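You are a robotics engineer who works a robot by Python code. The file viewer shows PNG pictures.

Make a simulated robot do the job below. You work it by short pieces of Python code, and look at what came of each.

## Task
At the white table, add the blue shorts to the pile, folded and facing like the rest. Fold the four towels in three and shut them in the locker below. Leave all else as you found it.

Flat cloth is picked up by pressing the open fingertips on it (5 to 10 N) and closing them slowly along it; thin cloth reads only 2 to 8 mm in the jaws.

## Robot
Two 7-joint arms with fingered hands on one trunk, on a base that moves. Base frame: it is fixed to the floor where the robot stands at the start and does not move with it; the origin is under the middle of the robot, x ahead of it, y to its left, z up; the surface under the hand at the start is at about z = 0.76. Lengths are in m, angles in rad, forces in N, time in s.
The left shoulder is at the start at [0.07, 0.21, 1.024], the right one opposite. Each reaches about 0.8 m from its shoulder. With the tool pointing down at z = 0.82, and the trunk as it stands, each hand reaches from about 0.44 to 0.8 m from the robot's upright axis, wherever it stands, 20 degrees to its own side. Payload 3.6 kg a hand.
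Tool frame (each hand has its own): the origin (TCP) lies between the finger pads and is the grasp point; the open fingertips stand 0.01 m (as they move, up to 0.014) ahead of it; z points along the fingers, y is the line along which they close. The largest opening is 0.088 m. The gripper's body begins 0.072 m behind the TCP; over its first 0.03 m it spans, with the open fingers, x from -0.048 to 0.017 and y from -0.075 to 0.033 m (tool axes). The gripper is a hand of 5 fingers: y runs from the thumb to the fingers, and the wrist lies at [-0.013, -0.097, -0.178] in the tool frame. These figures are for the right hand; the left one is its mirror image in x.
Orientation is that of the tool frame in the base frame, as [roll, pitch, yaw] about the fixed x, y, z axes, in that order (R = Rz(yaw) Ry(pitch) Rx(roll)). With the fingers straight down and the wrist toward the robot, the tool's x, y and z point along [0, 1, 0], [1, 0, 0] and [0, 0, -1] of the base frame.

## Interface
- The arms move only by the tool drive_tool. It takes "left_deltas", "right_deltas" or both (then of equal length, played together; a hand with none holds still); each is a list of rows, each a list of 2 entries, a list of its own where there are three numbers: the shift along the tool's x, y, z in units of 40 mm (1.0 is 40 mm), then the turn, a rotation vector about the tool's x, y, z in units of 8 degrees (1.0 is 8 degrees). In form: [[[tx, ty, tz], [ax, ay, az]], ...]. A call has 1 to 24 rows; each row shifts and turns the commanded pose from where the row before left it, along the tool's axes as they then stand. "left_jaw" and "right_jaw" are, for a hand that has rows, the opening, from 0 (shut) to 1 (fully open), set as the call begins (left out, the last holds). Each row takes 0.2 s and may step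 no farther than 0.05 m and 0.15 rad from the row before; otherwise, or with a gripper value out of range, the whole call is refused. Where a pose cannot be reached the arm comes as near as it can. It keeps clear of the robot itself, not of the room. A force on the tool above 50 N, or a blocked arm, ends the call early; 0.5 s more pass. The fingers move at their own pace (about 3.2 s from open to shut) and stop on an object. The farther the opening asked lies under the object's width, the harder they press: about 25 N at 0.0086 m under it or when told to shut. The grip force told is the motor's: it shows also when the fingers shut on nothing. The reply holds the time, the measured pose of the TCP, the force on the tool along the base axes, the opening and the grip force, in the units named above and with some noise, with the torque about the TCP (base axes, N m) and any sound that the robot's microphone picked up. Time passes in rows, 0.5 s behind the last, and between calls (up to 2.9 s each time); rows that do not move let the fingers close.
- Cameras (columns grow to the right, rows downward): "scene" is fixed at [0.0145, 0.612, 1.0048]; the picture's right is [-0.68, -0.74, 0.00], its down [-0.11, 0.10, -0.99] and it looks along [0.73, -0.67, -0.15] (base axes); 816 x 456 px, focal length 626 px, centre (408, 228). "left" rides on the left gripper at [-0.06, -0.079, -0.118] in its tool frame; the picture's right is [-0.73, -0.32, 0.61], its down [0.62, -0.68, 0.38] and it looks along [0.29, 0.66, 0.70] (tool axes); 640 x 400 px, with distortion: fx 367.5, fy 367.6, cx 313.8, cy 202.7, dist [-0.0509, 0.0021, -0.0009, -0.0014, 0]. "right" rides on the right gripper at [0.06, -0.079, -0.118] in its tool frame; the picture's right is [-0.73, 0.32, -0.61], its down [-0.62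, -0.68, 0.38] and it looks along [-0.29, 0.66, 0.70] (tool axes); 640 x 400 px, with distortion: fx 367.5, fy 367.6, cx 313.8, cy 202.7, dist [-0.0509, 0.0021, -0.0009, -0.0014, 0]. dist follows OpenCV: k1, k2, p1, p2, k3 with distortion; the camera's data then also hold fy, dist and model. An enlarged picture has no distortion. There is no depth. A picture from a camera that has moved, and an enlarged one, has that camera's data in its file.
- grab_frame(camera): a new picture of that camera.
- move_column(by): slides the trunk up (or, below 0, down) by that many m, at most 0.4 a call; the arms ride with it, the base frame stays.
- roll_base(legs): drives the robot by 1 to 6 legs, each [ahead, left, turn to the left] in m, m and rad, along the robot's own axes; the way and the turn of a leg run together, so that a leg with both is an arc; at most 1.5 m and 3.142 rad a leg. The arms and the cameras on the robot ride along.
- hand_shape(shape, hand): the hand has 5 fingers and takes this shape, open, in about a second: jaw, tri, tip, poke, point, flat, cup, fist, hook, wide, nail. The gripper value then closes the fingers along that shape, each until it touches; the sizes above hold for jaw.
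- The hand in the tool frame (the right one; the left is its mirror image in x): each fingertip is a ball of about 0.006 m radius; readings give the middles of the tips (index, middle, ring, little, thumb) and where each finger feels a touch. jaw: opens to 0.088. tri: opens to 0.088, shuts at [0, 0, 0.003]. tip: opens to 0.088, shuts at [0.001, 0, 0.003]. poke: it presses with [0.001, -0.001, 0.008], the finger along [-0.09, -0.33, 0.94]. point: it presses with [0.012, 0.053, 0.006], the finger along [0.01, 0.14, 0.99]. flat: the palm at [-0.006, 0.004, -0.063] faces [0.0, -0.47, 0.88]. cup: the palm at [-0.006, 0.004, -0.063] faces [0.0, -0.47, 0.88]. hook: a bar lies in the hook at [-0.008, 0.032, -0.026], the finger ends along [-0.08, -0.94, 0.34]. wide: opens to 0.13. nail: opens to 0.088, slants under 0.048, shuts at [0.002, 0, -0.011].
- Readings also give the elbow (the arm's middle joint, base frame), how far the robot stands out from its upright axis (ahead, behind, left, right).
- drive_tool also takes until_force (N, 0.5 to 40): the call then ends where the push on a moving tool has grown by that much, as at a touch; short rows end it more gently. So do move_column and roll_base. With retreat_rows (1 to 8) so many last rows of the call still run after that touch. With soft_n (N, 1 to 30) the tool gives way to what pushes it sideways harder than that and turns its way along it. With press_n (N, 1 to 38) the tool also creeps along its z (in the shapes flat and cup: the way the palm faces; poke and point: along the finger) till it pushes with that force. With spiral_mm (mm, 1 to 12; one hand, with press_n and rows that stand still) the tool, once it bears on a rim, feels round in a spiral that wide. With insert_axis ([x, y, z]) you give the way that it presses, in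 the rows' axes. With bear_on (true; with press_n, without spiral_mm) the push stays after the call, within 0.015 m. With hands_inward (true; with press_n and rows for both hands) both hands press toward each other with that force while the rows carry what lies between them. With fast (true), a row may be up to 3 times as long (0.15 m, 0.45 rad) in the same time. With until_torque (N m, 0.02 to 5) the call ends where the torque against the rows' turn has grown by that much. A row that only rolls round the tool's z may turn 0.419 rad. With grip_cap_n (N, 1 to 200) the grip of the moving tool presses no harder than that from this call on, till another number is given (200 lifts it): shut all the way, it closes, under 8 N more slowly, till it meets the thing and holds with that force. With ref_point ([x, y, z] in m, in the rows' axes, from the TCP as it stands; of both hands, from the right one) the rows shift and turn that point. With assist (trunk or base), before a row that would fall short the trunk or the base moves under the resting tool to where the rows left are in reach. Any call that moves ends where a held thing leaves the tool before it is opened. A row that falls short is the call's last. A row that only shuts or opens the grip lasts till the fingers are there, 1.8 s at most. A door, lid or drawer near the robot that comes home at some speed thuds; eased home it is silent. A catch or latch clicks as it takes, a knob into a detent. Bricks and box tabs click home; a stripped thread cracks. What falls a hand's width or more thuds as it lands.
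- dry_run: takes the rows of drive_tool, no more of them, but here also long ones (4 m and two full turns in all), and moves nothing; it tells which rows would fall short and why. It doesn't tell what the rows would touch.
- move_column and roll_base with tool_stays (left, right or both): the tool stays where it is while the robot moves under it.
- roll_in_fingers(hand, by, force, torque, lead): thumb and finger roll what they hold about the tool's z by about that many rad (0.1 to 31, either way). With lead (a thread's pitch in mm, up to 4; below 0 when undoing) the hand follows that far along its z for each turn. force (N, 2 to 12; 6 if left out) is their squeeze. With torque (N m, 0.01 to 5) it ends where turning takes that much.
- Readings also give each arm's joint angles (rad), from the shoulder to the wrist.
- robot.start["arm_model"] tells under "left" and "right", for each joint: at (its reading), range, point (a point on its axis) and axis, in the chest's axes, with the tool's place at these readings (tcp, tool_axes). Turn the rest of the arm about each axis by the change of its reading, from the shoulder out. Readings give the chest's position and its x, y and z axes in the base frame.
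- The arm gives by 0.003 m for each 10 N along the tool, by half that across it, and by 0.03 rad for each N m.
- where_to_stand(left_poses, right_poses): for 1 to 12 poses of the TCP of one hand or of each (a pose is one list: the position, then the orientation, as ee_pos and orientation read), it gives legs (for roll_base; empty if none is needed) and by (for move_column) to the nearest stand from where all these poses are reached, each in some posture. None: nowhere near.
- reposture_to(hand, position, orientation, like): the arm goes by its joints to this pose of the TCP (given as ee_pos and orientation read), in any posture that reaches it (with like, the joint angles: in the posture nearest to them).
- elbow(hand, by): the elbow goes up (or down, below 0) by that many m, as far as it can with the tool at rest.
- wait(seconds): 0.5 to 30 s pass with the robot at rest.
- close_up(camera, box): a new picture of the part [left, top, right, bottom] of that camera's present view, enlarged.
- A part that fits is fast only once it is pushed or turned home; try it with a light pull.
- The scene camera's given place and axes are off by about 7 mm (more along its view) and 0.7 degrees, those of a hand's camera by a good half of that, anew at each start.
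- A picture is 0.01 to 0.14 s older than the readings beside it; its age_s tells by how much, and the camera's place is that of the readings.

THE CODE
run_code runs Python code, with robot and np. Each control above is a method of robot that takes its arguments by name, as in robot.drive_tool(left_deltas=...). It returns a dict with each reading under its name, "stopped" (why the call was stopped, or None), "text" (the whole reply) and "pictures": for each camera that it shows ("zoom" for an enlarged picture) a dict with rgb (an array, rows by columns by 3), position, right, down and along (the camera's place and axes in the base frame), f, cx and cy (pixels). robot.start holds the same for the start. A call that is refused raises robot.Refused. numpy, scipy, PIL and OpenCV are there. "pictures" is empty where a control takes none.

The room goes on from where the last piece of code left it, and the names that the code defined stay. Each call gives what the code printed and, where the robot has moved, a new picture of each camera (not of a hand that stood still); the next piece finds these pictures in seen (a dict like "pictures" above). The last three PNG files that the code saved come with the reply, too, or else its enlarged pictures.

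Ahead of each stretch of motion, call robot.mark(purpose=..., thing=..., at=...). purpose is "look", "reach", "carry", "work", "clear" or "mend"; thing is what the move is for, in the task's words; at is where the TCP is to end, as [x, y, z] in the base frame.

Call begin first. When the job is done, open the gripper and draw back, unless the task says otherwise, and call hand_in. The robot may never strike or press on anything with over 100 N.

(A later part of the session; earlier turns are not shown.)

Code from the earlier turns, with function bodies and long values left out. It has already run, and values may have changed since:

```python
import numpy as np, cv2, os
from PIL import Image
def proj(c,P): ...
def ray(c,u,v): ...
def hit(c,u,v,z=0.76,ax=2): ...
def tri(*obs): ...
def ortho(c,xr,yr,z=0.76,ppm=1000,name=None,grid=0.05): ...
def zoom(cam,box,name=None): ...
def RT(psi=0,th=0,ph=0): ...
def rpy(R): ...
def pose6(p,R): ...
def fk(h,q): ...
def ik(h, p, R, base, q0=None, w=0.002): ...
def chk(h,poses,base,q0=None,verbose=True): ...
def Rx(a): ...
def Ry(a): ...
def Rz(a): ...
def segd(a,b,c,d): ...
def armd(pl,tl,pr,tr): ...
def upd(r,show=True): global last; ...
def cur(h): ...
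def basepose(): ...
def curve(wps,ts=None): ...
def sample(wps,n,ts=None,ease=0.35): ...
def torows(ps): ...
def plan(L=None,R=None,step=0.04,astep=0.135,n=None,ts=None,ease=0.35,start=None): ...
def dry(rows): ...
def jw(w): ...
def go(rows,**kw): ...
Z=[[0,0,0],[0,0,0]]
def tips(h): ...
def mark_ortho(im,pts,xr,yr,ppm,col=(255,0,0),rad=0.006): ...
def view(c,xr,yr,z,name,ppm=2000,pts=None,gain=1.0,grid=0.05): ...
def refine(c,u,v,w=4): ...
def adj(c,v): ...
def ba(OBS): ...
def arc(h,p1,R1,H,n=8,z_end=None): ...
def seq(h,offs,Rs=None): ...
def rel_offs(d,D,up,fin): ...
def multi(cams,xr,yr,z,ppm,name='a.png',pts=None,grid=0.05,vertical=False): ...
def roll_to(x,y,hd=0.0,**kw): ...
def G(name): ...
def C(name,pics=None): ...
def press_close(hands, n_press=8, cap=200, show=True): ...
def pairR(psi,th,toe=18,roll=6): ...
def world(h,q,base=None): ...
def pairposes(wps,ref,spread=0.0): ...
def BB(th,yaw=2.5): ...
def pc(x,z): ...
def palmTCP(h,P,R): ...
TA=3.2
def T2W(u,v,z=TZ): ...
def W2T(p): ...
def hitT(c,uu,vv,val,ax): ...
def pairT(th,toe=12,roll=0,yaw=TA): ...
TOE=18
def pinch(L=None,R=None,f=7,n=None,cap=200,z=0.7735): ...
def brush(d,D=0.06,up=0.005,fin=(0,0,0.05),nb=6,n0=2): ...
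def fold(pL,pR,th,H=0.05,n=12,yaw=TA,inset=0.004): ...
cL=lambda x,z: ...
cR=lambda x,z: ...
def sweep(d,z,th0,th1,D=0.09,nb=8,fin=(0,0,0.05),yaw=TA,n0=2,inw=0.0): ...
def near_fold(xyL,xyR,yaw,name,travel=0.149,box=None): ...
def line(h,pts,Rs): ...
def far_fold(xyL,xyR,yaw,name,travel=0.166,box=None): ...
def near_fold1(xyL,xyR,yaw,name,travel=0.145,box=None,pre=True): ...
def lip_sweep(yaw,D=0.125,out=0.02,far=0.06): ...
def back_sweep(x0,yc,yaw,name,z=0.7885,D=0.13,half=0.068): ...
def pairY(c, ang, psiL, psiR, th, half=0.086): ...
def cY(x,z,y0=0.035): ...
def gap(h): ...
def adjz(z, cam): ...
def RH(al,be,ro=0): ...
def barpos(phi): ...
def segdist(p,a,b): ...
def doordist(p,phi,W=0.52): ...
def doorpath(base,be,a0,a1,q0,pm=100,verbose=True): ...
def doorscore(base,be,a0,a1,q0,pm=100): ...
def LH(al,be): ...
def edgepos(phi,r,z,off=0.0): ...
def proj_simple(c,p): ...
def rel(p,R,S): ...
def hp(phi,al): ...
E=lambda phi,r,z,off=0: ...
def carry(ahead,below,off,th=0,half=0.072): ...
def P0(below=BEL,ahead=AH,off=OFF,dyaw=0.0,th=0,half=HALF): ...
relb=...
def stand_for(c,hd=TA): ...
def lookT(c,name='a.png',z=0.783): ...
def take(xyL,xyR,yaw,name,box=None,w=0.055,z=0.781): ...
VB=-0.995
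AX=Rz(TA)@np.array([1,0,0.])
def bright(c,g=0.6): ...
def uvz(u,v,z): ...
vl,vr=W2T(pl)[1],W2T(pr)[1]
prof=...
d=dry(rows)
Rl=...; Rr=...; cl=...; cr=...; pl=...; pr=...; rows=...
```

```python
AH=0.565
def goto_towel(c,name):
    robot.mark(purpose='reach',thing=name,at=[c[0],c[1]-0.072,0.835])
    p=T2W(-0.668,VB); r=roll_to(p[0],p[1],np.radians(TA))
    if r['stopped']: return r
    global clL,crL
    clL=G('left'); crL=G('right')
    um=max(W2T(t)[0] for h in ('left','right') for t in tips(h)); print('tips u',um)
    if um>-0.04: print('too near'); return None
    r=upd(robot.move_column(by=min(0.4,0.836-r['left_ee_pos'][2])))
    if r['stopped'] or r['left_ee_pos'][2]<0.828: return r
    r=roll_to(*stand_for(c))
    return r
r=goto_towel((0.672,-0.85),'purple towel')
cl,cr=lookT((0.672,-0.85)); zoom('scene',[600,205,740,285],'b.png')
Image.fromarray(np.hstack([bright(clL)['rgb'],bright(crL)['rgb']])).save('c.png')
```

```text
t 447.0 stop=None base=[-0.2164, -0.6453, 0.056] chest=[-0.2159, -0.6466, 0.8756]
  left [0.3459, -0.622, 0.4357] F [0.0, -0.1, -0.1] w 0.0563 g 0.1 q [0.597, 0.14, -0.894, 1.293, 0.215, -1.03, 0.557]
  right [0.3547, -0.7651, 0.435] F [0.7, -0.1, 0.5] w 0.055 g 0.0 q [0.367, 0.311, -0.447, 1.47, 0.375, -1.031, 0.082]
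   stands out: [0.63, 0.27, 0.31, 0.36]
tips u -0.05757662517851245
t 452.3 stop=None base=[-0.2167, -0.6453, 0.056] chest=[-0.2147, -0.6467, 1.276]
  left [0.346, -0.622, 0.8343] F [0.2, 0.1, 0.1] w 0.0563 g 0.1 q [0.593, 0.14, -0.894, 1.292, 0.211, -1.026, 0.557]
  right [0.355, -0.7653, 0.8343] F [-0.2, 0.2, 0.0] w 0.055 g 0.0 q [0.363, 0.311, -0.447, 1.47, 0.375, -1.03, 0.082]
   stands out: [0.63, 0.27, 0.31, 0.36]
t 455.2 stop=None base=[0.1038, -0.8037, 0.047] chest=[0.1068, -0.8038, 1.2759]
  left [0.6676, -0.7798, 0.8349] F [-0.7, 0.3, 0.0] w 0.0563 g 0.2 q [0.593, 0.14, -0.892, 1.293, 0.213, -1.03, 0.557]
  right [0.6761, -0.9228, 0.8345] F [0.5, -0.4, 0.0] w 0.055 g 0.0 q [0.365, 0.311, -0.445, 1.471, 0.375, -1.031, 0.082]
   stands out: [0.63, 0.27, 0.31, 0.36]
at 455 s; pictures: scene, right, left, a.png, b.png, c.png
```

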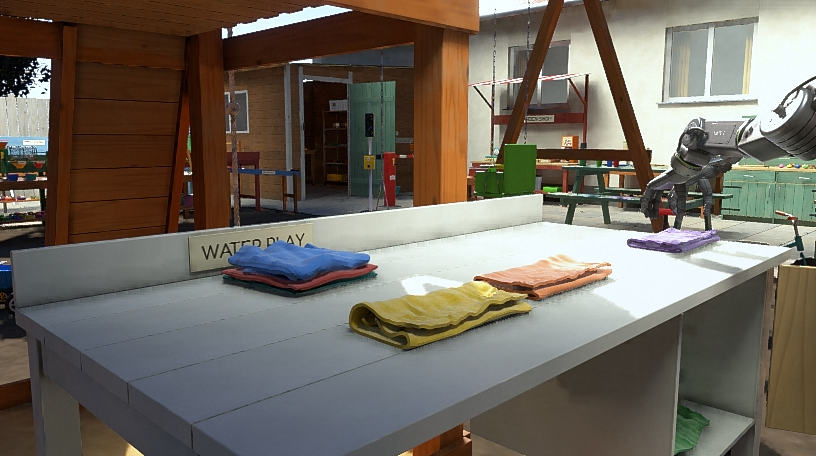

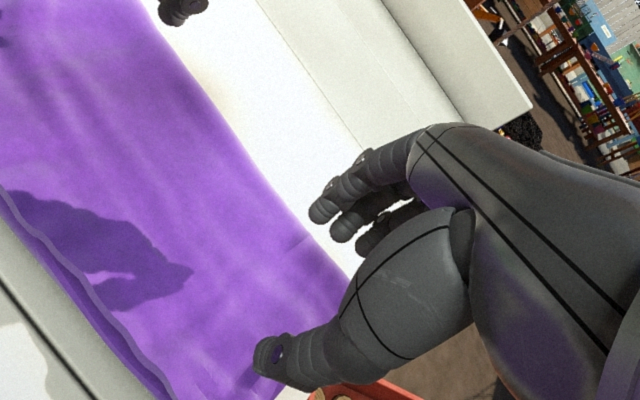

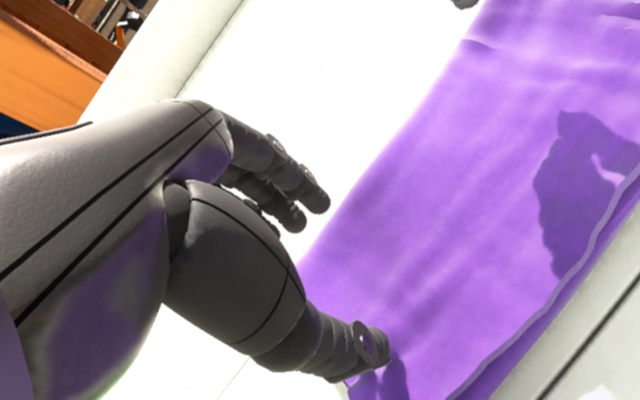

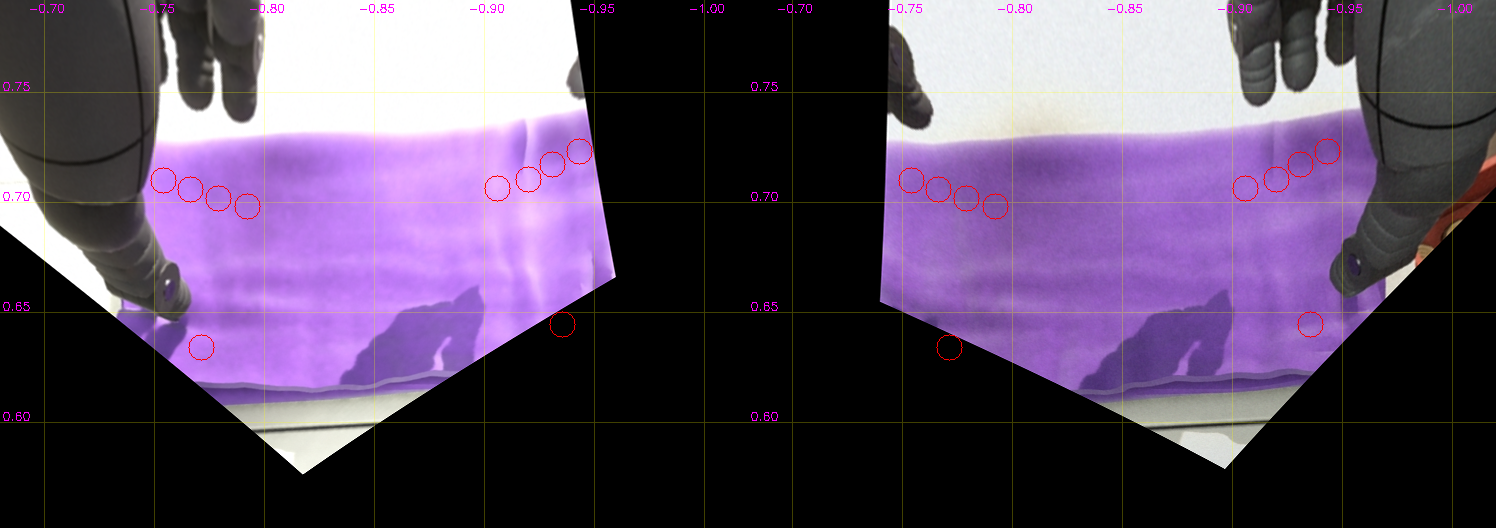

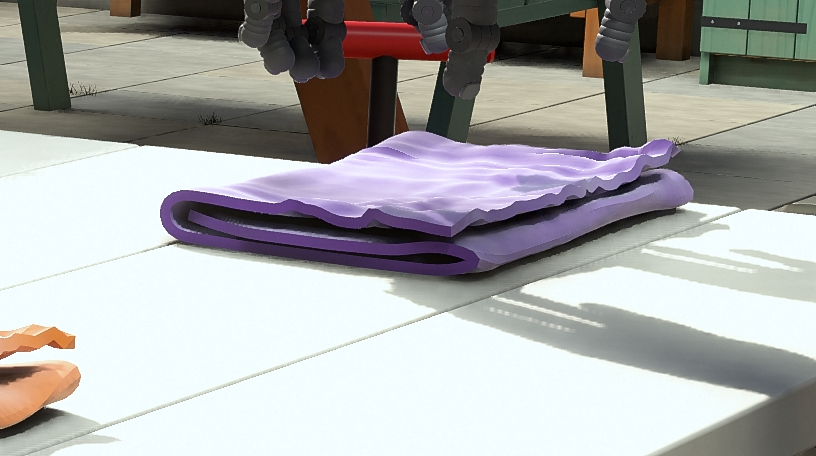

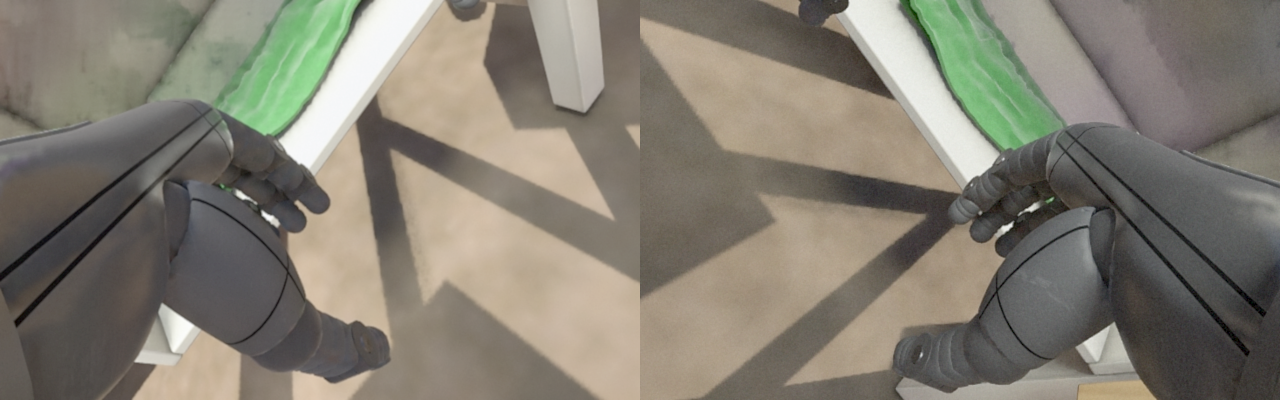

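```python
r=take((0.668,-0.780),(0.677,-0.923),3.5,'purple towel',[600,200,740,280])
if r and not r['stopped'] and min(gap('left'),gap('right'))>0.001:
    robot.mark(purpose='carry',thing='purple towel',at=[0.598,-0.76,0.39])
    pl,Rl=cur('left'); pr,Rr=cur('right'); L0,R0_=P0(below=0.44)
    rows,ps=plan(L=[(pl+[0,0,0.025],Rl),L0],R=[(pr+[0,0,0.025],Rr),R0_],n=6,ease=0.3)
    r=go(rows); zp=adjz(zoom('scene',[600,200,740,280],'b.png'),'scene'); print(gap('left'),gap('right'),relb(r['right_elbow']))
```

```text
t 456.9 stop=None base=[0.1039, -0.8037, 0.047] chest=[0.1056, -0.8033, 1.2759]
  left [0.6675, -0.7799, 0.7821] F [-0.2, 0.2, 1.2] w 0.0563 g 0.1 q [0.576, 0.084, -0.904, 1.086, 0.173, -0.85, 0.553]
  right [0.6764, -0.9226, 0.7817] F [0.9, 0.3, 0.9] w 0.0548 g 0.0 q [0.361, 0.271, -0.466, 1.281, 0.37, -0.859, 0.037]
   left joints allow a turn about the tool's z of: [1.047, -0.873] | right joints allow a turn about the tool's z of: [1.571, -1.222] | stands out: [0.63, 0.27, 0.29, 0.35]
t 458.2 stop=None base=[0.1038, -0.8037, 0.047] chest=[0.1044, -0.8031, 1.276]
  left [0.6677, -0.7797, 0.7793] F [-0.6, 0.1, 4.9] w 0.0559 g 0.1 q [0.576, 0.077, -0.904, 1.066, 0.171, -0.834, 0.552]
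  right [0.676, -0.9225, 0.7788] F [0.8, 0.6, 3.8] w 0.0546 g 0.1 q [0.363, 0.267, -0.468, 1.267, 0.37, -0.845, 0.031]
   left_mean force: [0.04, 0.14, 3.46] | right_mean force: [0.63, 0.36, 2.87] | left joints allow a turn about the tool's z of: [1.047, -0.698] | right joints allow a turn about the tool's z of: [1.571, -1.222] | stands out: [0.63, 0.27, 0.29, 0.35]
t 459.4 stop=None base=[0.1039, -0.8038, 0.047] chest=[0.1037, -0.8033, 1.276]
  left [0.6677, -0.7799, 0.7783] F [-0.2, -0.6, 7.5] w 0.0554 g 0.0 q [0.572, 0.075, -0.902, 1.061, 0.157, -0.827, 0.564]
  right [0.6764, -0.9225, 0.7776] F [0.8, 0.3, 6.6] w 0.0544 g 0.0 q [0.365, 0.265, -0.468, 1.257, 0.37, -0.838, 0.03]
   left_mean force: [-0.14, 0.15, 6.31] | right_mean force: [0.32, 0.39, 6.01] | left joints allow a turn about the tool's z of: [1.047, -0.698] | right joints allow a turn about the tool's z of: [1.745, -1.222] | stands out: [0.63, 0.27, 0.29, 0.35]
t 463.8 stop=None base=[0.1039, -0.8037, 0.047] chest=[0.1037, -0.8031, 1.276]
  left [0.6681, -0.7823, 0.7792] F [2.2, -6.9, 7.8] w 0.0021 g 24.2 q [0.576, 0.07, -0.904, 1.058, 0.161, -0.826, 0.557]
  right [0.6772, -0.9199, 0.7783] F [0.3, 7.9, 8.8] w 0.0027 g 25.1 q [0.368, 0.262, -0.469, 1.253, 0.377, -0.834, 0.024]
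   left_mean force: [1.52, -6.06, 7.78] | right_mean force: [0.83, 6.99, 7.63] | left joints allow a turn about the tool's z of: [1.047, -0.698] | right joints allow a turn about the tool's z of: [1.745, -1.047] | stands out: [0.61, 0.27, 0.29, 0.35]
gaps 0.009362116000059543 0.00954205189855414
t 465.6 stop=None base=[0.1038, -0.8037, 0.047] chest=[0.106, -0.8035, 1.2759]
  left [0.6632, -0.7862, 0.832] F [0.3, -9.2, -0.6] w 0.0017 g 24.6 q [0.576, 0.12, -0.88, 1.29, 0.188, -1.03, 0.553]
  right [0.6698, -0.9283, 0.8316] F [0.6, 9.0, -0.8] w 0.0 g 24.8 q [0.344, 0.323, -0.436, 1.489, 0.38, -1.031, 0.086]
   left joints allow a turn about the tool's z of: [1.396, -0.873] | right joints allow a turn about the tool's z of: [1.047, -1.571] | stands out: [0.6, 0.27, 0.3, 0.37]
0.009104264971801314 0.008710383868967761 [ 0.195 -0.294 -0.269]
at 466 s; pictures: scene, right, left, a.png, b.png
```

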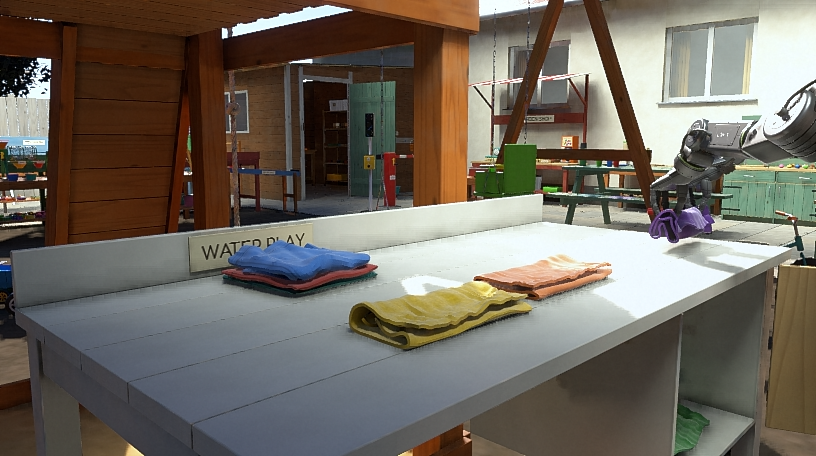

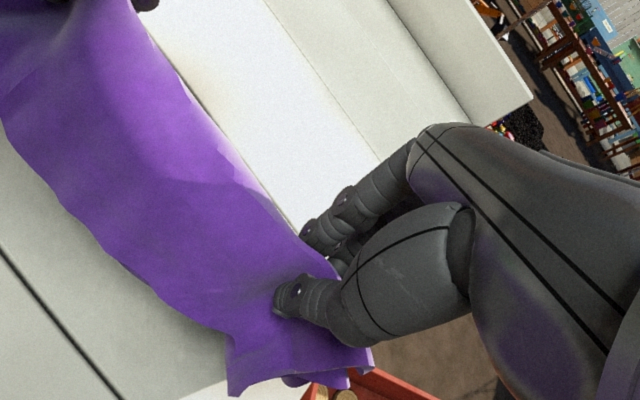

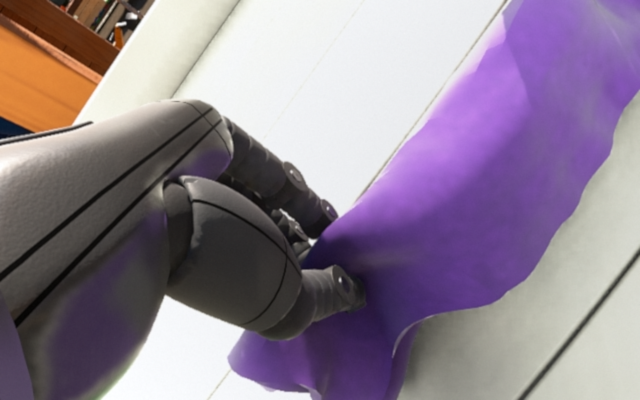

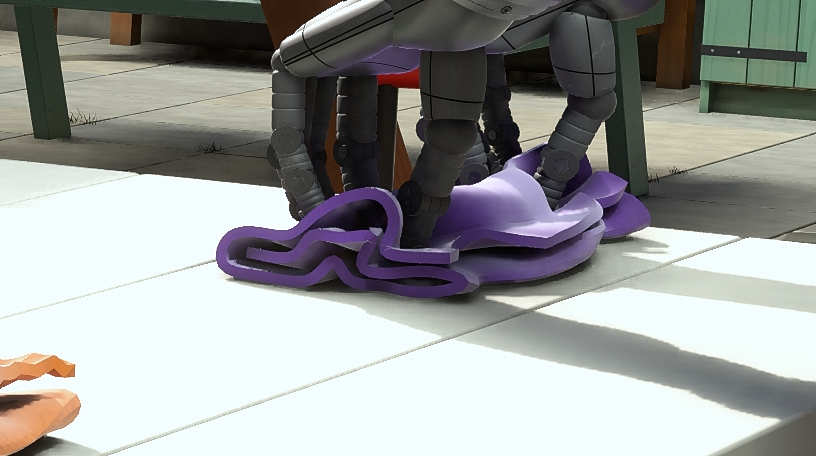

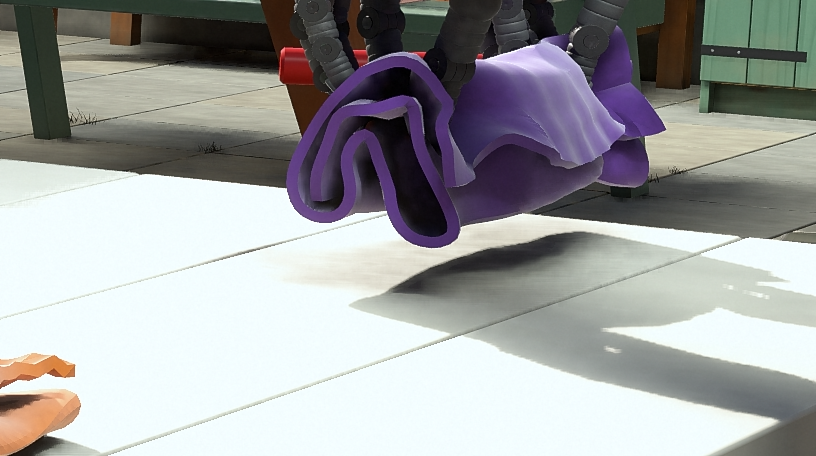

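```python
def bring_in(zin,ub=-0.452):
    p=T2W(-0.668,VB); r=roll_to(p[0],p[1],np.radians(TA))
    if r['stopped']: return r
    e=relb(r['right_elbow']); print('elbow',e)
    if e[1]<-0.27: r=upd(robot.elbow(hand='right',by=-0.017)); print('elbow',relb(r['right_elbow']))
    um=max(W2T(np.array(r[h+'_ee_pos']))[0] for h in ('left','right')); print('tcp u',um,'gaps',gap('left'),gap('right'))
    if um>-0.09 or min(gap('left'),gap('right'))<0.002: print('check'); return None
    r=upd(robot.move_column(by=max(-0.4,zin-r['left_ee_pos'][2])))
    if r['stopped']: return r
    p=T2W(ub,VB); r=roll_to(p[0],p[1],np.radians(TA))
    print(relb(r['left_elbow']),relb(r['right_elbow']),W2T(np.array(r['left_ee_pos'])),W2T(np.array(r['right_ee_pos'])),gap('left'),gap('right'))
    return r
r=bring_in(0.465)
zoom('scene',[650,320,816,456],'a.png')
```

```text
t 468.8 stop=None base=[-0.2172, -0.6458, 0.063] chest=[-0.2161, -0.6493, 1.2759]
  left [0.3409, -0.6286, 0.832] F [0.6, -8.7, 0.5] w 0.0017 g 25.4 q [0.579, 0.12, -0.881, 1.288, 0.194, -1.031, 0.546]
  right [0.3485, -0.7712, 0.8315] F [0.0, 8.6, -0.6] w 0.0 g 24.7 q [0.344, 0.323, -0.436, 1.487, 0.38, -1.031, 0.087]
   stands out: [0.61, 0.27, 0.3, 0.37]
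elbow [ 0.19  -0.3   -0.269]
t 469.6 stop=None base=[-0.2172, -0.6458, 0.063] chest=[-0.2168, -0.6486, 1.2753]
  left [0.3404, -0.6294, 0.8323] F [0.6, -3.5, -0.3] w 0.0015 g 25.1 q [0.579, 0.119, -0.881, 1.288, 0.195, -1.033, 0.545]
  right [0.3482, -0.7696, 0.8319] F [0.9, 3.0, -0.3] w 0.0 g 24.6 q [0.298, 0.202, -0.279, 1.487, 0.316, -1.079, -0.059]
   stands out: [0.6, 0.27, 0.3, 0.33]
elbow [ 0.182 -0.267 -0.28 ]
tcp u -0.11014175962521958 gaps 0.010040190561789612 0.008075108966080359
t 474.6 stop=None base=[-0.2172, -0.6458, 0.063] chest=[-0.2175, -0.6489, 0.9083]
  left [0.3403, -0.6293, 0.4654] F [0.8, -3.2, 0.4] w 0.0015 g 24.9 q [0.581, 0.117, -0.88, 1.286, 0.197, -1.031, 0.543]
  right [0.3474, -0.7695, 0.4646] F [0.8, 3.6, 0.3] w 0.0 g 24.7 q [0.298, 0.199, -0.276, 1.487, 0.311, -1.08, -0.063]
   stands out: [0.6, 0.27, 0.3, 0.33]
t 476.6 stop=None base=[-0.0051, -0.6374, 0.052] chest=[-0.0035, -0.6382, 0.9084]
  left [0.554, -0.6237, 0.4648] F [0.4, -3.6, 0.1] w 0.0015 g 25.0 q [0.581, 0.117, -0.88, 1.285, 0.195, -1.03, 0.543]
  right [0.5602, -0.7642, 0.4642] F [0.6, 3.8, -0.1] w 0.0 g 24.5 q [0.297, 0.199, -0.276, 1.485, 0.312, -1.079, -0.065]
   stands out: [0.6, 0.27, 0.3, 0.33]
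[ 0.253  0.223 -0.246] [ 0.184 -0.265 -0.28 ] [ 0.103 -1.016  0.465] [ 0.102 -1.157  0.464] 0.010040190561789612 0.008075108966080359
at 477 s; pictures: scene, right, left, a.png
```

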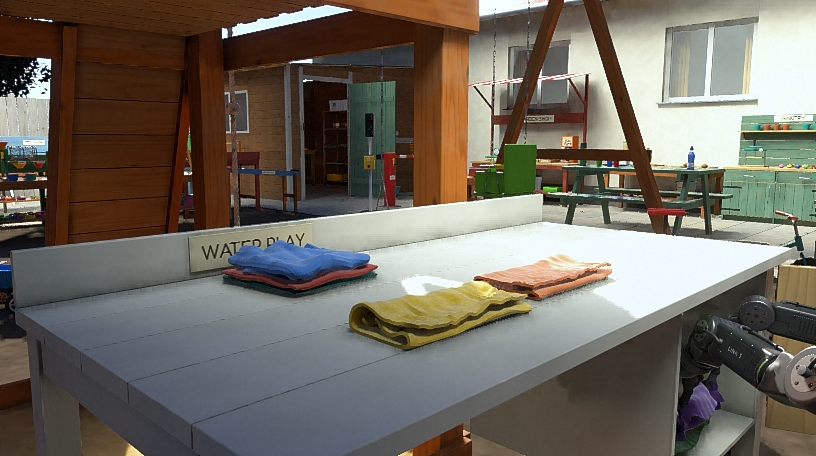

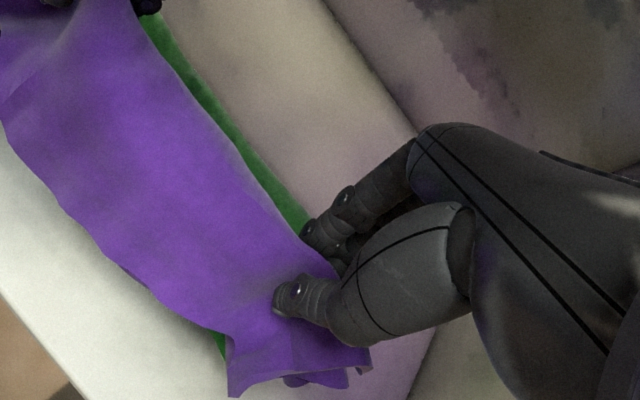

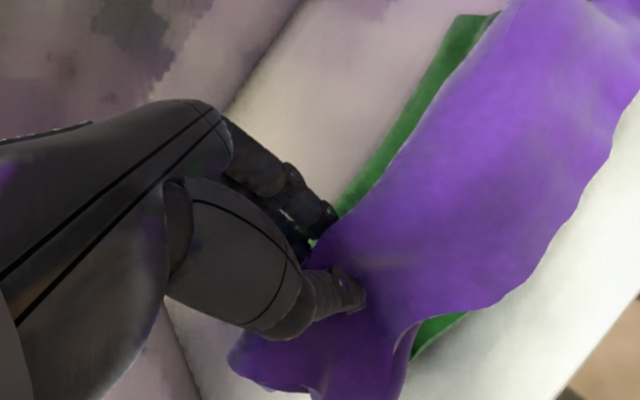

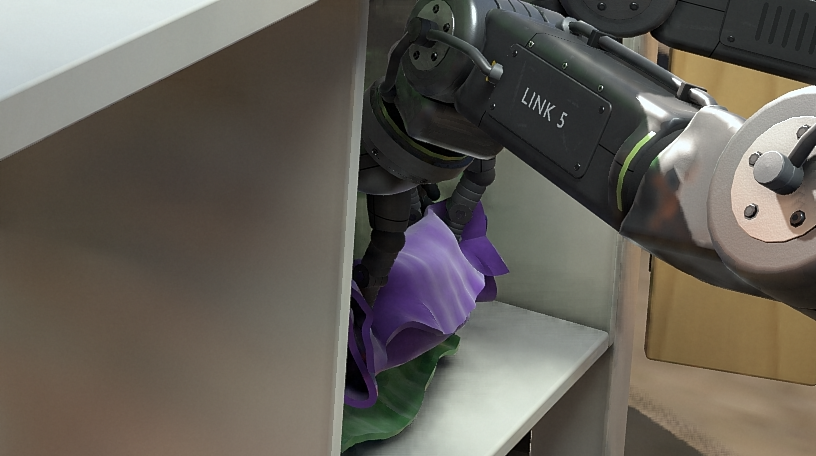

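```python
def prof_rows(prof,uc,vc,half=0.0695,yaw=TA):
    rows={}
    for h,i,sg in (('left',0,1),('right',1,-1)):
        rows[h+'_deltas']=line(h,[T2W(uc+du,vc+sg*half,z) for du,z,th in prof],[pairT(th,TOE,0,yaw)[i] for du,z,th in prof])
    return rows
UC,VC=0.140,-1.084
P1=[(-0.036,0.460,5),(-0.035,0.453,11),(-0.033,0.446,16),(-0.029,0.438,18),(-0.018,0.431,18),(-0.006,0.425,18),(0.005,0.420,18),(0.014,0.416,18)]
P2=[(0.015,0.410,16),(0.011,0.404,13),(0.006,0.399,9),(0.001,0.395,4)]
d=dry(prof_rows(P1+P2,UC,VC))
if 'every row is in reach' in d['text']:
    r=go(prof_rows(P1,UC,VC)); print(relb(r['left_elbow']),relb(r['right_elbow']))
    zoom('scene',[660,360,780,456],'a.png')
```

```text
dry 12 every row is in reach
left fingertips at the last pose, as now bent (base frame): [[0.598, -0.628, 0.392], [0.601, -0.613, 0.393], [0.601, -0.599, 0.395], [0.601, -0.587, 0.406], [0.579, -0.617, 0.391]]
right fingertips at the last pose, as now bent (base frame): [[0.604, -0.751, 0.391], [0.609, -0.766, 0.391], [0.607, -0.781, 0.397], [0.612, -0.793, 0.406], [0.588, -0.762, 0.391]]
t 479.0 stop=None base=[-0.0049, -0.6374, 0.052] chest=[-0.0038, -0.6383, 0.9082]
  left [0.6044, -0.6193, 0.4163] F [-0.1, -2.5, 1.4] w 0.0 g 24.5 q [0.553, 0.01, -0.867, 0.927, -0.298, -0.546, 0.808]
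  right [0.6123, -0.7583, 0.4163] F [-0.6, 1.8, 1.2] w 0.0 g 25.0 q [0.335, 0.19, -0.37, 1.161, 0.26, -0.475, -0.079]
   left joints allow a turn about the tool's z of: [0.524, -0.524] | right joints allow a turn about the tool's z of: [0.349, -0.349] | stands out: [0.64, 0.27, 0.28, 0.32]
[ 0.246  0.191 -0.251] [ 0.194 -0.259 -0.277]
at 479 s; pictures: scene, right, left, a.png
```

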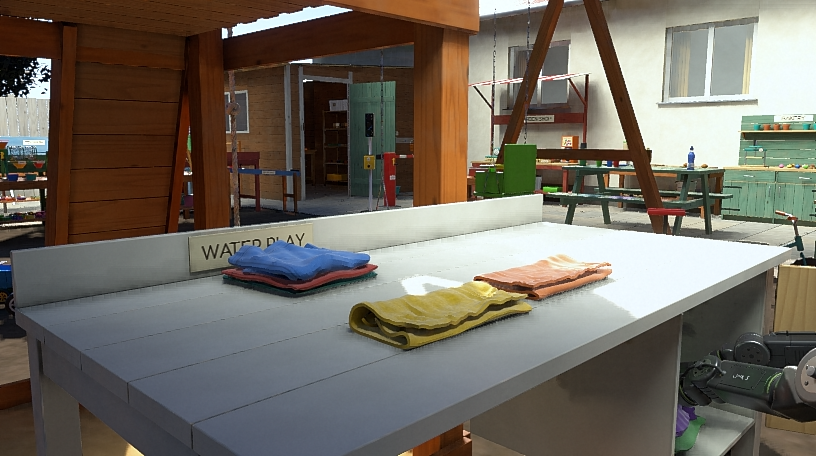

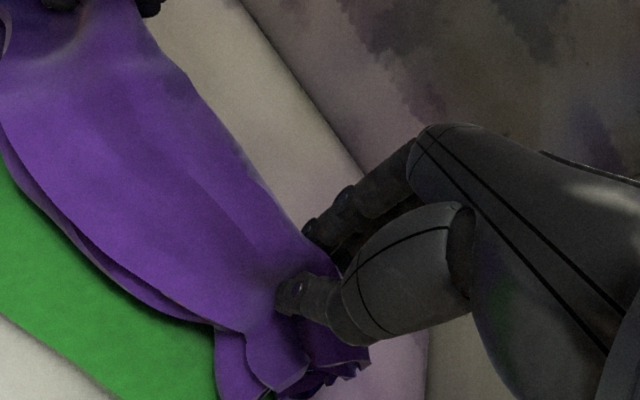

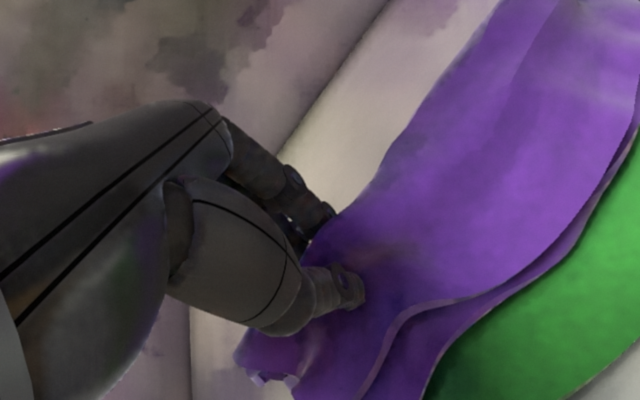

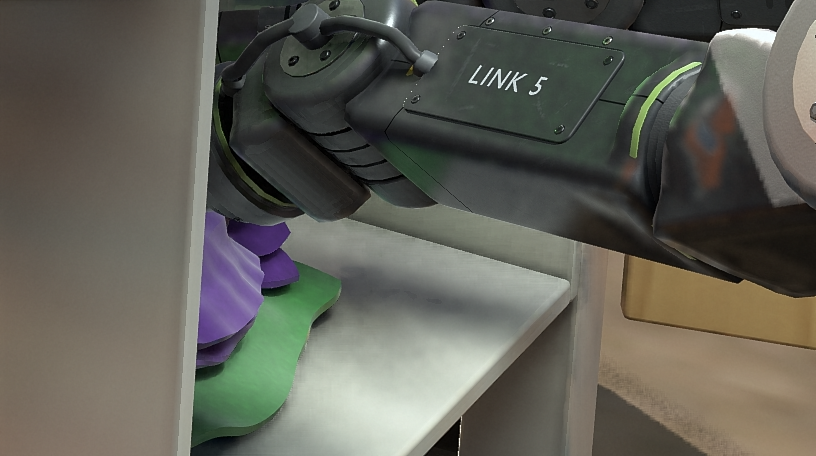

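```python
P2=[(0.013,0.411,17),(0.008,0.406,14),(0.003,0.401,10),(-0.002,0.397,6),(-0.004,0.394,3)]
r=go(prof_rows(P2,UC,VC))
zoom('scene',[660,360,780,456],'a.png')
cl=G('left'); cr=G('right'); Image.fromarray(np.hstack([bright(cl)['rgb'],bright(cr)['rgb']])).save('c.png')
if not r['stopped']:
    robot.mark(purpose='clear',thing='purple towel',at=[0.58,-0.76,0.45])
    r=go({h+'_deltas':[Z]*10 for h in ('left','right')},left_jaw=jw(0.062),right_jaw=jw(0.062),press_n=3)
    zoom('scene',[660,360,780,456],'b.png')
```

```text
t 484.0 stop=None base=[-0.0049, -0.6374, 0.052] chest=[-0.0052, -0.638, 0.9083]
  left [0.5884, -0.6216, 0.3988] F [3.4, -1.7, 9.8] w 0.0 g 25.2 q [0.642, -0.014, -0.906, 0.819, 0.117, -0.656, 0.567]
  right [0.5965, -0.7579, 0.3993] F [3.7, 2.4, 10.1] w 0.0 g 25.0 q [0.422, 0.188, -0.405, 1.079, 0.365, -0.71, -0.084]
   left joints allow a turn about the tool's z of: [0.349, -0.524] | right joints allow a turn about the tool's z of: [1.571, -0.873] | stands out: [0.64, 0.27, 0.28, 0.32]
t 487.4 stop=None base=[-0.0049, -0.6374, 0.052] chest=[-0.0038, -0.6383, 0.9082]
  left [0.5871, -0.6202, 0.3919] F [0.3, -0.5, 2.5] w 0.0598 g 0.1 q [0.642, -0.021, -0.906, 0.794, 0.115, -0.644, 0.567]
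  right [0.5945, -0.759, 0.3903] F [0.5, 0.7, 1.4] w 0.037 g 0.0 q [0.424, 0.185, -0.407, 1.051, 0.37, -0.695, -0.093]
   left_mean force: [0.34, -0.22, 1.74] | right_mean force: [0.38, 0.49, 1.01] | left joints allow a turn about the tool's z of: [0.349, -0.524] | right joints allow a turn about the tool's z of: [1.571, -0.873] | stands out: [0.65, 0.27, 0.27, 0.32]
at 487 s; pictures: scene, right, left, a.png, c.png, b.png
```

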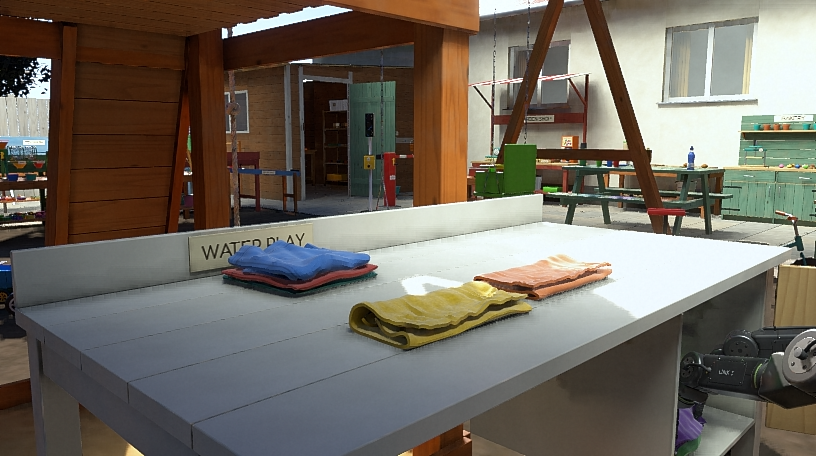

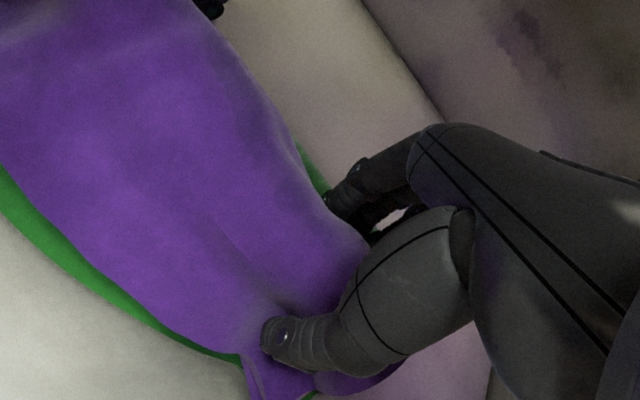

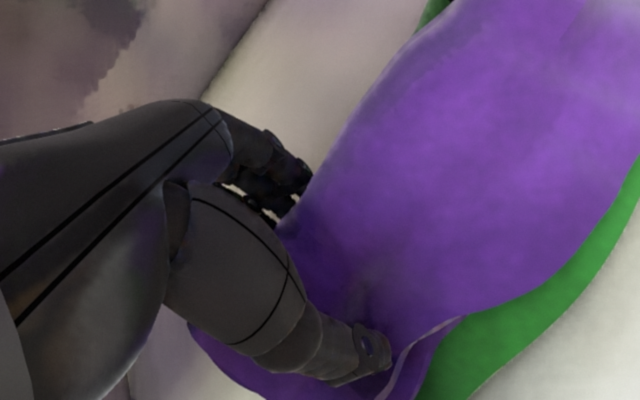

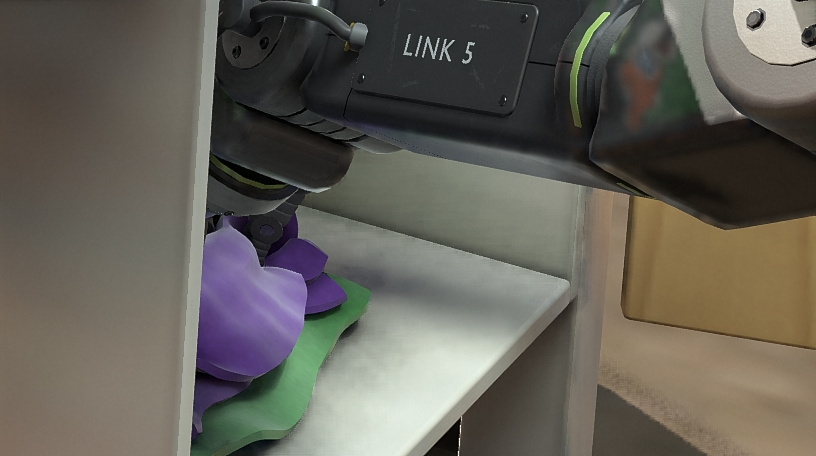

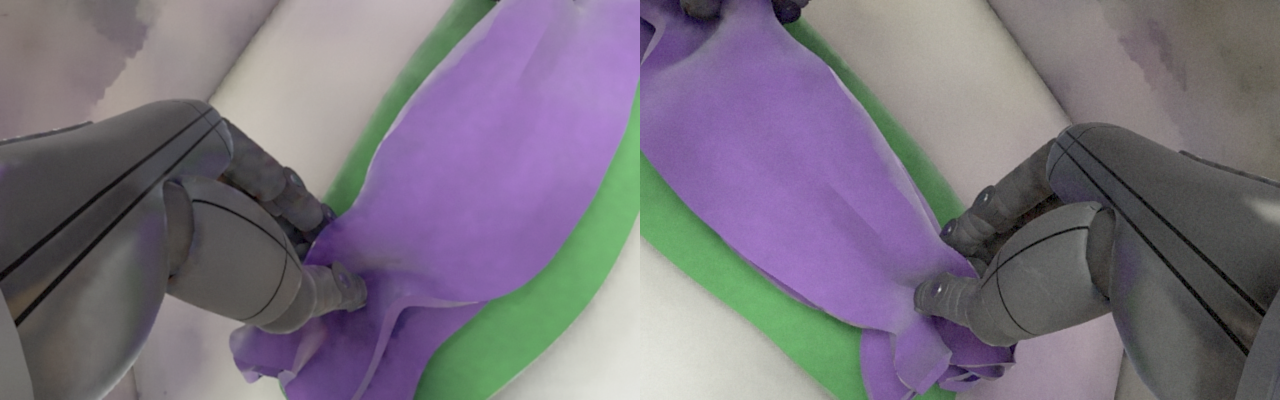

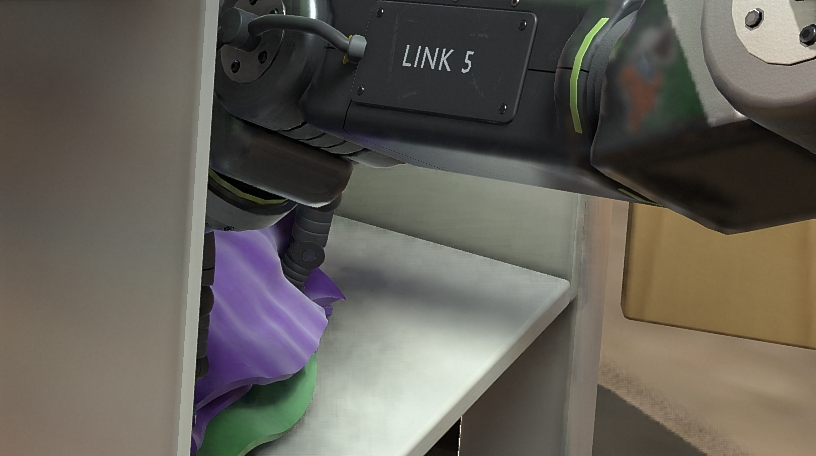

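```python
pl,Rl=cur('left'); pr,Rr=cur('right'); A,B=pairT(0,TOE,0,TA)
rows,ps=plan(L=[(pl+[0,0,0.03],Rl),(pl+[0,0,0.07]-AX*0.012,A)],R=[(pr+[0,0,0.03],Rr),(pr+[0,0,0.072]-AX*0.012,B)],n=6,ease=0.3)
r=go(rows)
zoom('scene',[660,360,780,456],'a.png')
cl=G('left'); cr=G('right')
multi([bright(cl),bright(cr)],(0.48,0.72),(-0.86,-0.50),0.39,2100,'b.png')
```

```text
t 489.2 stop=None base=[-0.0049, -0.6374, 0.052] chest=[-0.0034, -0.6383, 0.9085]
  left [0.5747, -0.6211, 0.4615] F [0.3, 0.0, 0.1] w 0.0619 g 0.0 q [0.623, 0.084, -0.876, 1.175, 0.195, -0.974, 0.534]
  right [0.5819, -0.7595, 0.4625] F [0.7, -0.2, 0.1] w 0.0624 g 0.0 q [0.4, 0.265, -0.412, 1.381, 0.37, -1.007, 0.026]
   left joints allow a turn about the tool's z of: [1.222, -0.873] | right joints allow a turn about the tool's z of: [1.222, -1.396] | stands out: [0.64, 0.27, 0.29, 0.35]
at 489 s; pictures: scene, right, left, a.png, b.png
```

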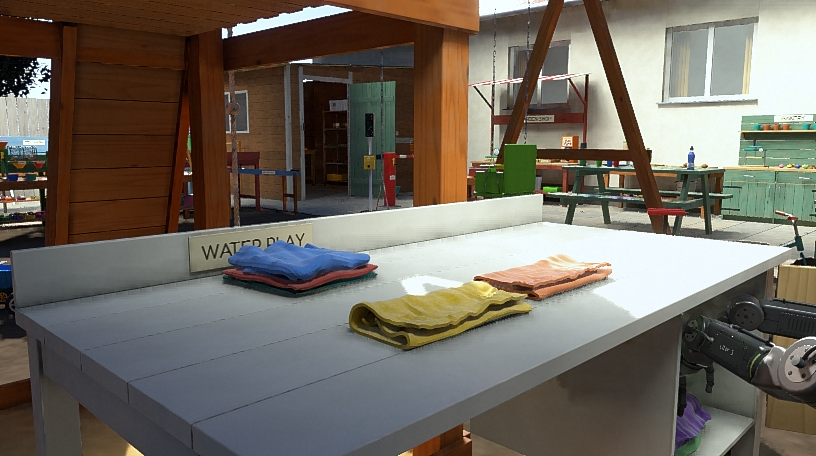

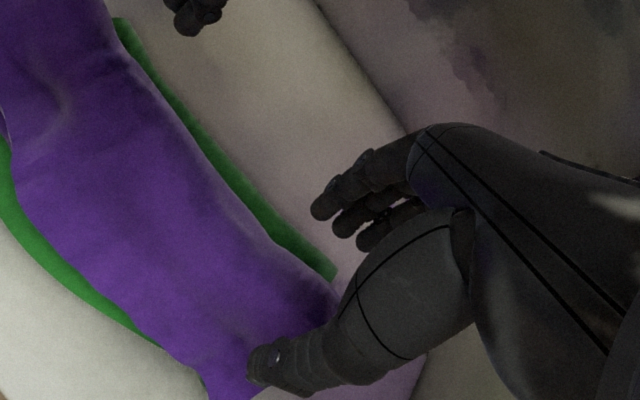

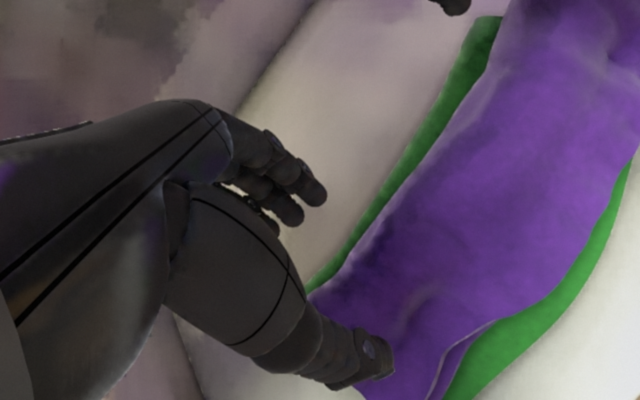

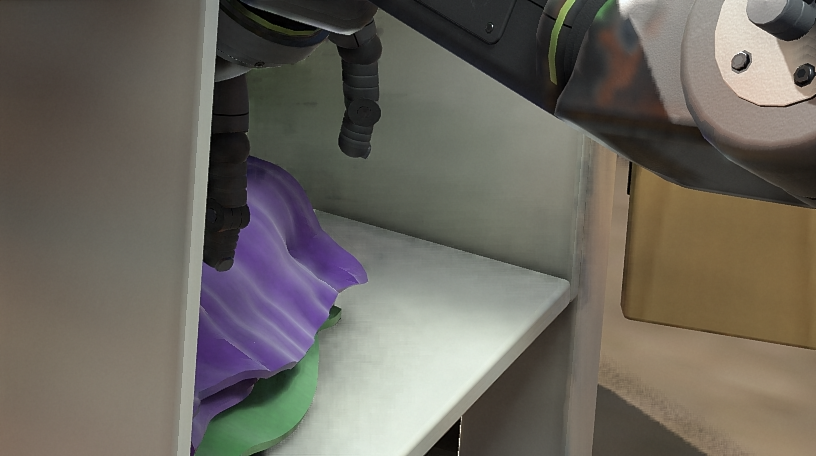

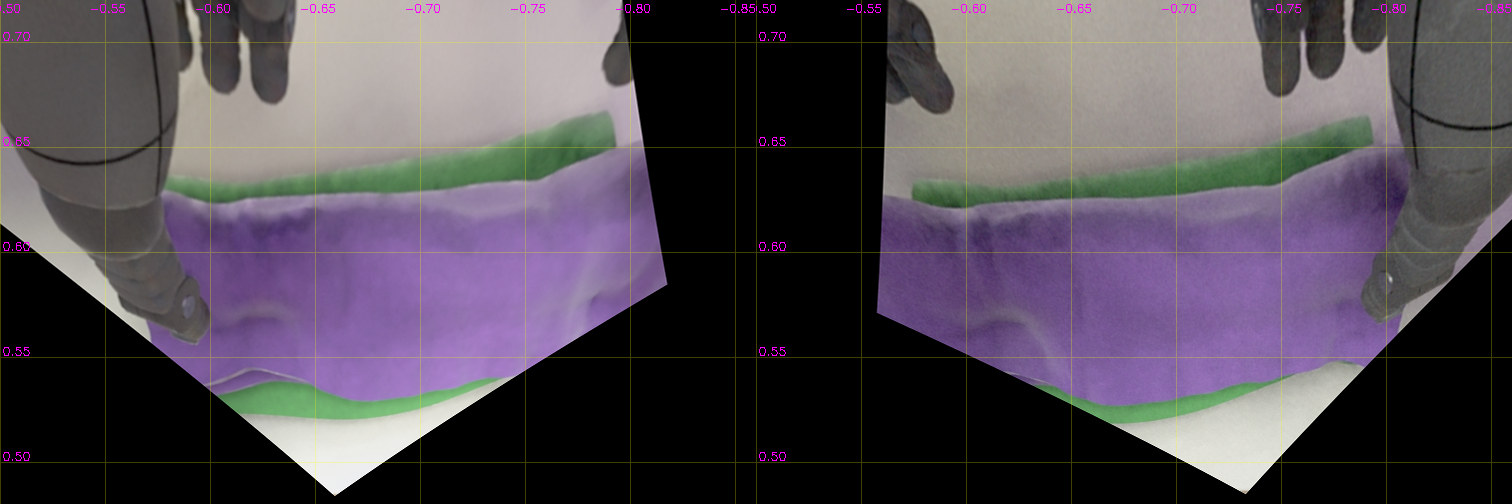

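```python
zs=adjz(zoom('scene',[660,360,780,456],'a.png'),'scene')
for u,v in ((250,158),(285,172),(322,228),(365,280)): print((u,v),hit(zs,u,v,-0.815,1).round(3))
Image.fromarray(np.hstack([bright(adjz(zoom('left',[430,0,640,200]),'left'),0.5)['rgb'],bright(adjz(zoom('right',[0,0,210,200]),'right'),0.5)['rgb']])).save('b.png')
```

```text
(250, 158) [ 0.614 -0.815  0.416]
(285, 172) [ 0.597 -0.815  0.414]
(322, 228) [ 0.578 -0.815  0.391]
(365, 280) [ 0.557 -0.815  0.372]
at 489 s; pictures: a.png, b.png
```

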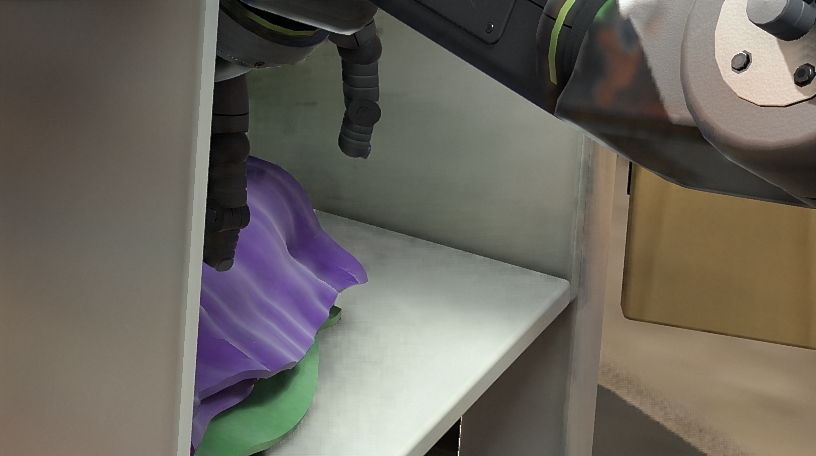

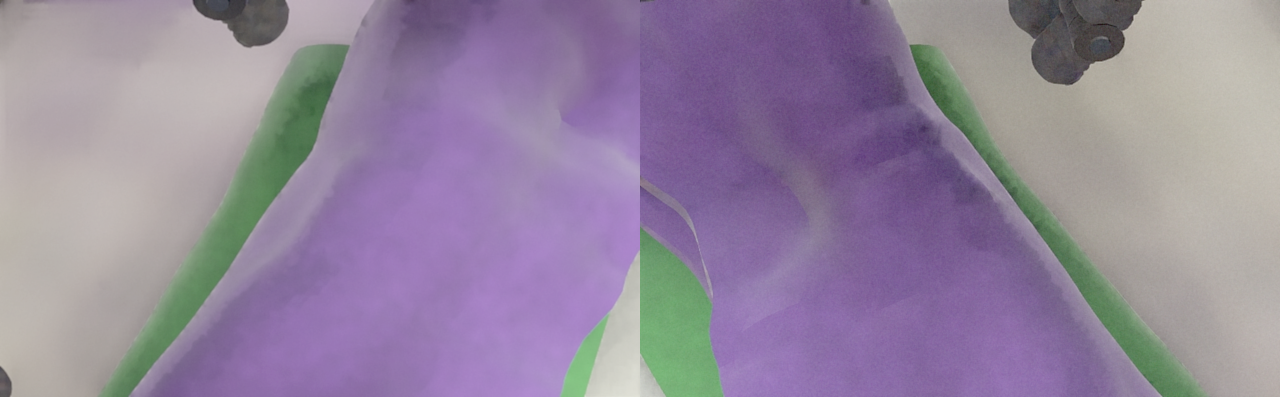

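```python
pl,Rl=cur('left'); pr,Rr=cur('right'); vl,vr=-1.012,-1.155
prof=[(0.130,0.461),(0.135,0.459),(0.140,0.456),(0.144,0.452),(0.147,0.446),(0.149,0.439),(0.149,0.431),(0.146,0.423),(0.140,0.416),(0.133,0.410),(0.126,0.405),(0.119,0.401),(0.112,0.398)]
rows={'left_deltas':line('left',[uvz(u,vl,z) for u,z in prof],[Rl]*len(prof)),'right_deltas':line('right',[uvz(u+0.003,vr,z) for u,z in prof],[Rr]*len(prof))}
d=dry(rows)
if 'every row is in reach' in d['text']:
    robot.mark(purpose='mend',thing='purple towel',at=list(map(float,uvz(0.115,vr,0.398))))
    r=go(rows,left_jaw=jw(0.013),right_jaw=jw(0.013))
    zoom('scene',[660,360,780,456],'a.png')
    cl=G('left'); cr=G('right')
    multi([bright(cl),bright(cr)],(0.46,0.70),(-0.86,-0.50),0.39,2100,'b.png')
```

```text
dry 13 every row is in reach
left fingertips at the last pose, as now bent (base frame): [[0.597, -0.634, 0.395], [0.6, -0.621, 0.395], [0.604, -0.607, 0.397], [0.608, -0.595, 0.409], [0.525, -0.61, 0.395]]
right fingertips at the last pose, as now bent (base frame): [[0.606, -0.745, 0.394], [0.612, -0.757, 0.395], [0.617, -0.77, 0.398], [0.62, -0.782, 0.408], [0.538, -0.776, 0.395]]
t 492.5 stop=None base=[-0.0048, -0.6374, 0.052] chest=[-0.004, -0.6383, 0.9086]
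  left [0.5632, -0.6188, 0.3995] F [2.5, -0.4, 4.8] w 0.0128 g 0.1 q [0.576, 0.035, -0.88, 0.979, 0.134, -0.782, 0.545]
  right [0.5739, -0.7622, 0.399] F [1.2, 0.5, 1.7] w 0.0126 g 0.0 q [0.377, 0.229, -0.426, 1.182, 0.37, -0.805, -0.031]
   left joints allow a turn about the tool's z of: [0.873, -0.698] | right joints allow a turn about the tool's z of: [1.745, -1.047] | stands out: [0.62, 0.27, 0.28, 0.34]
at 493 s; pictures: scene, right, left, a.png, b.png
```

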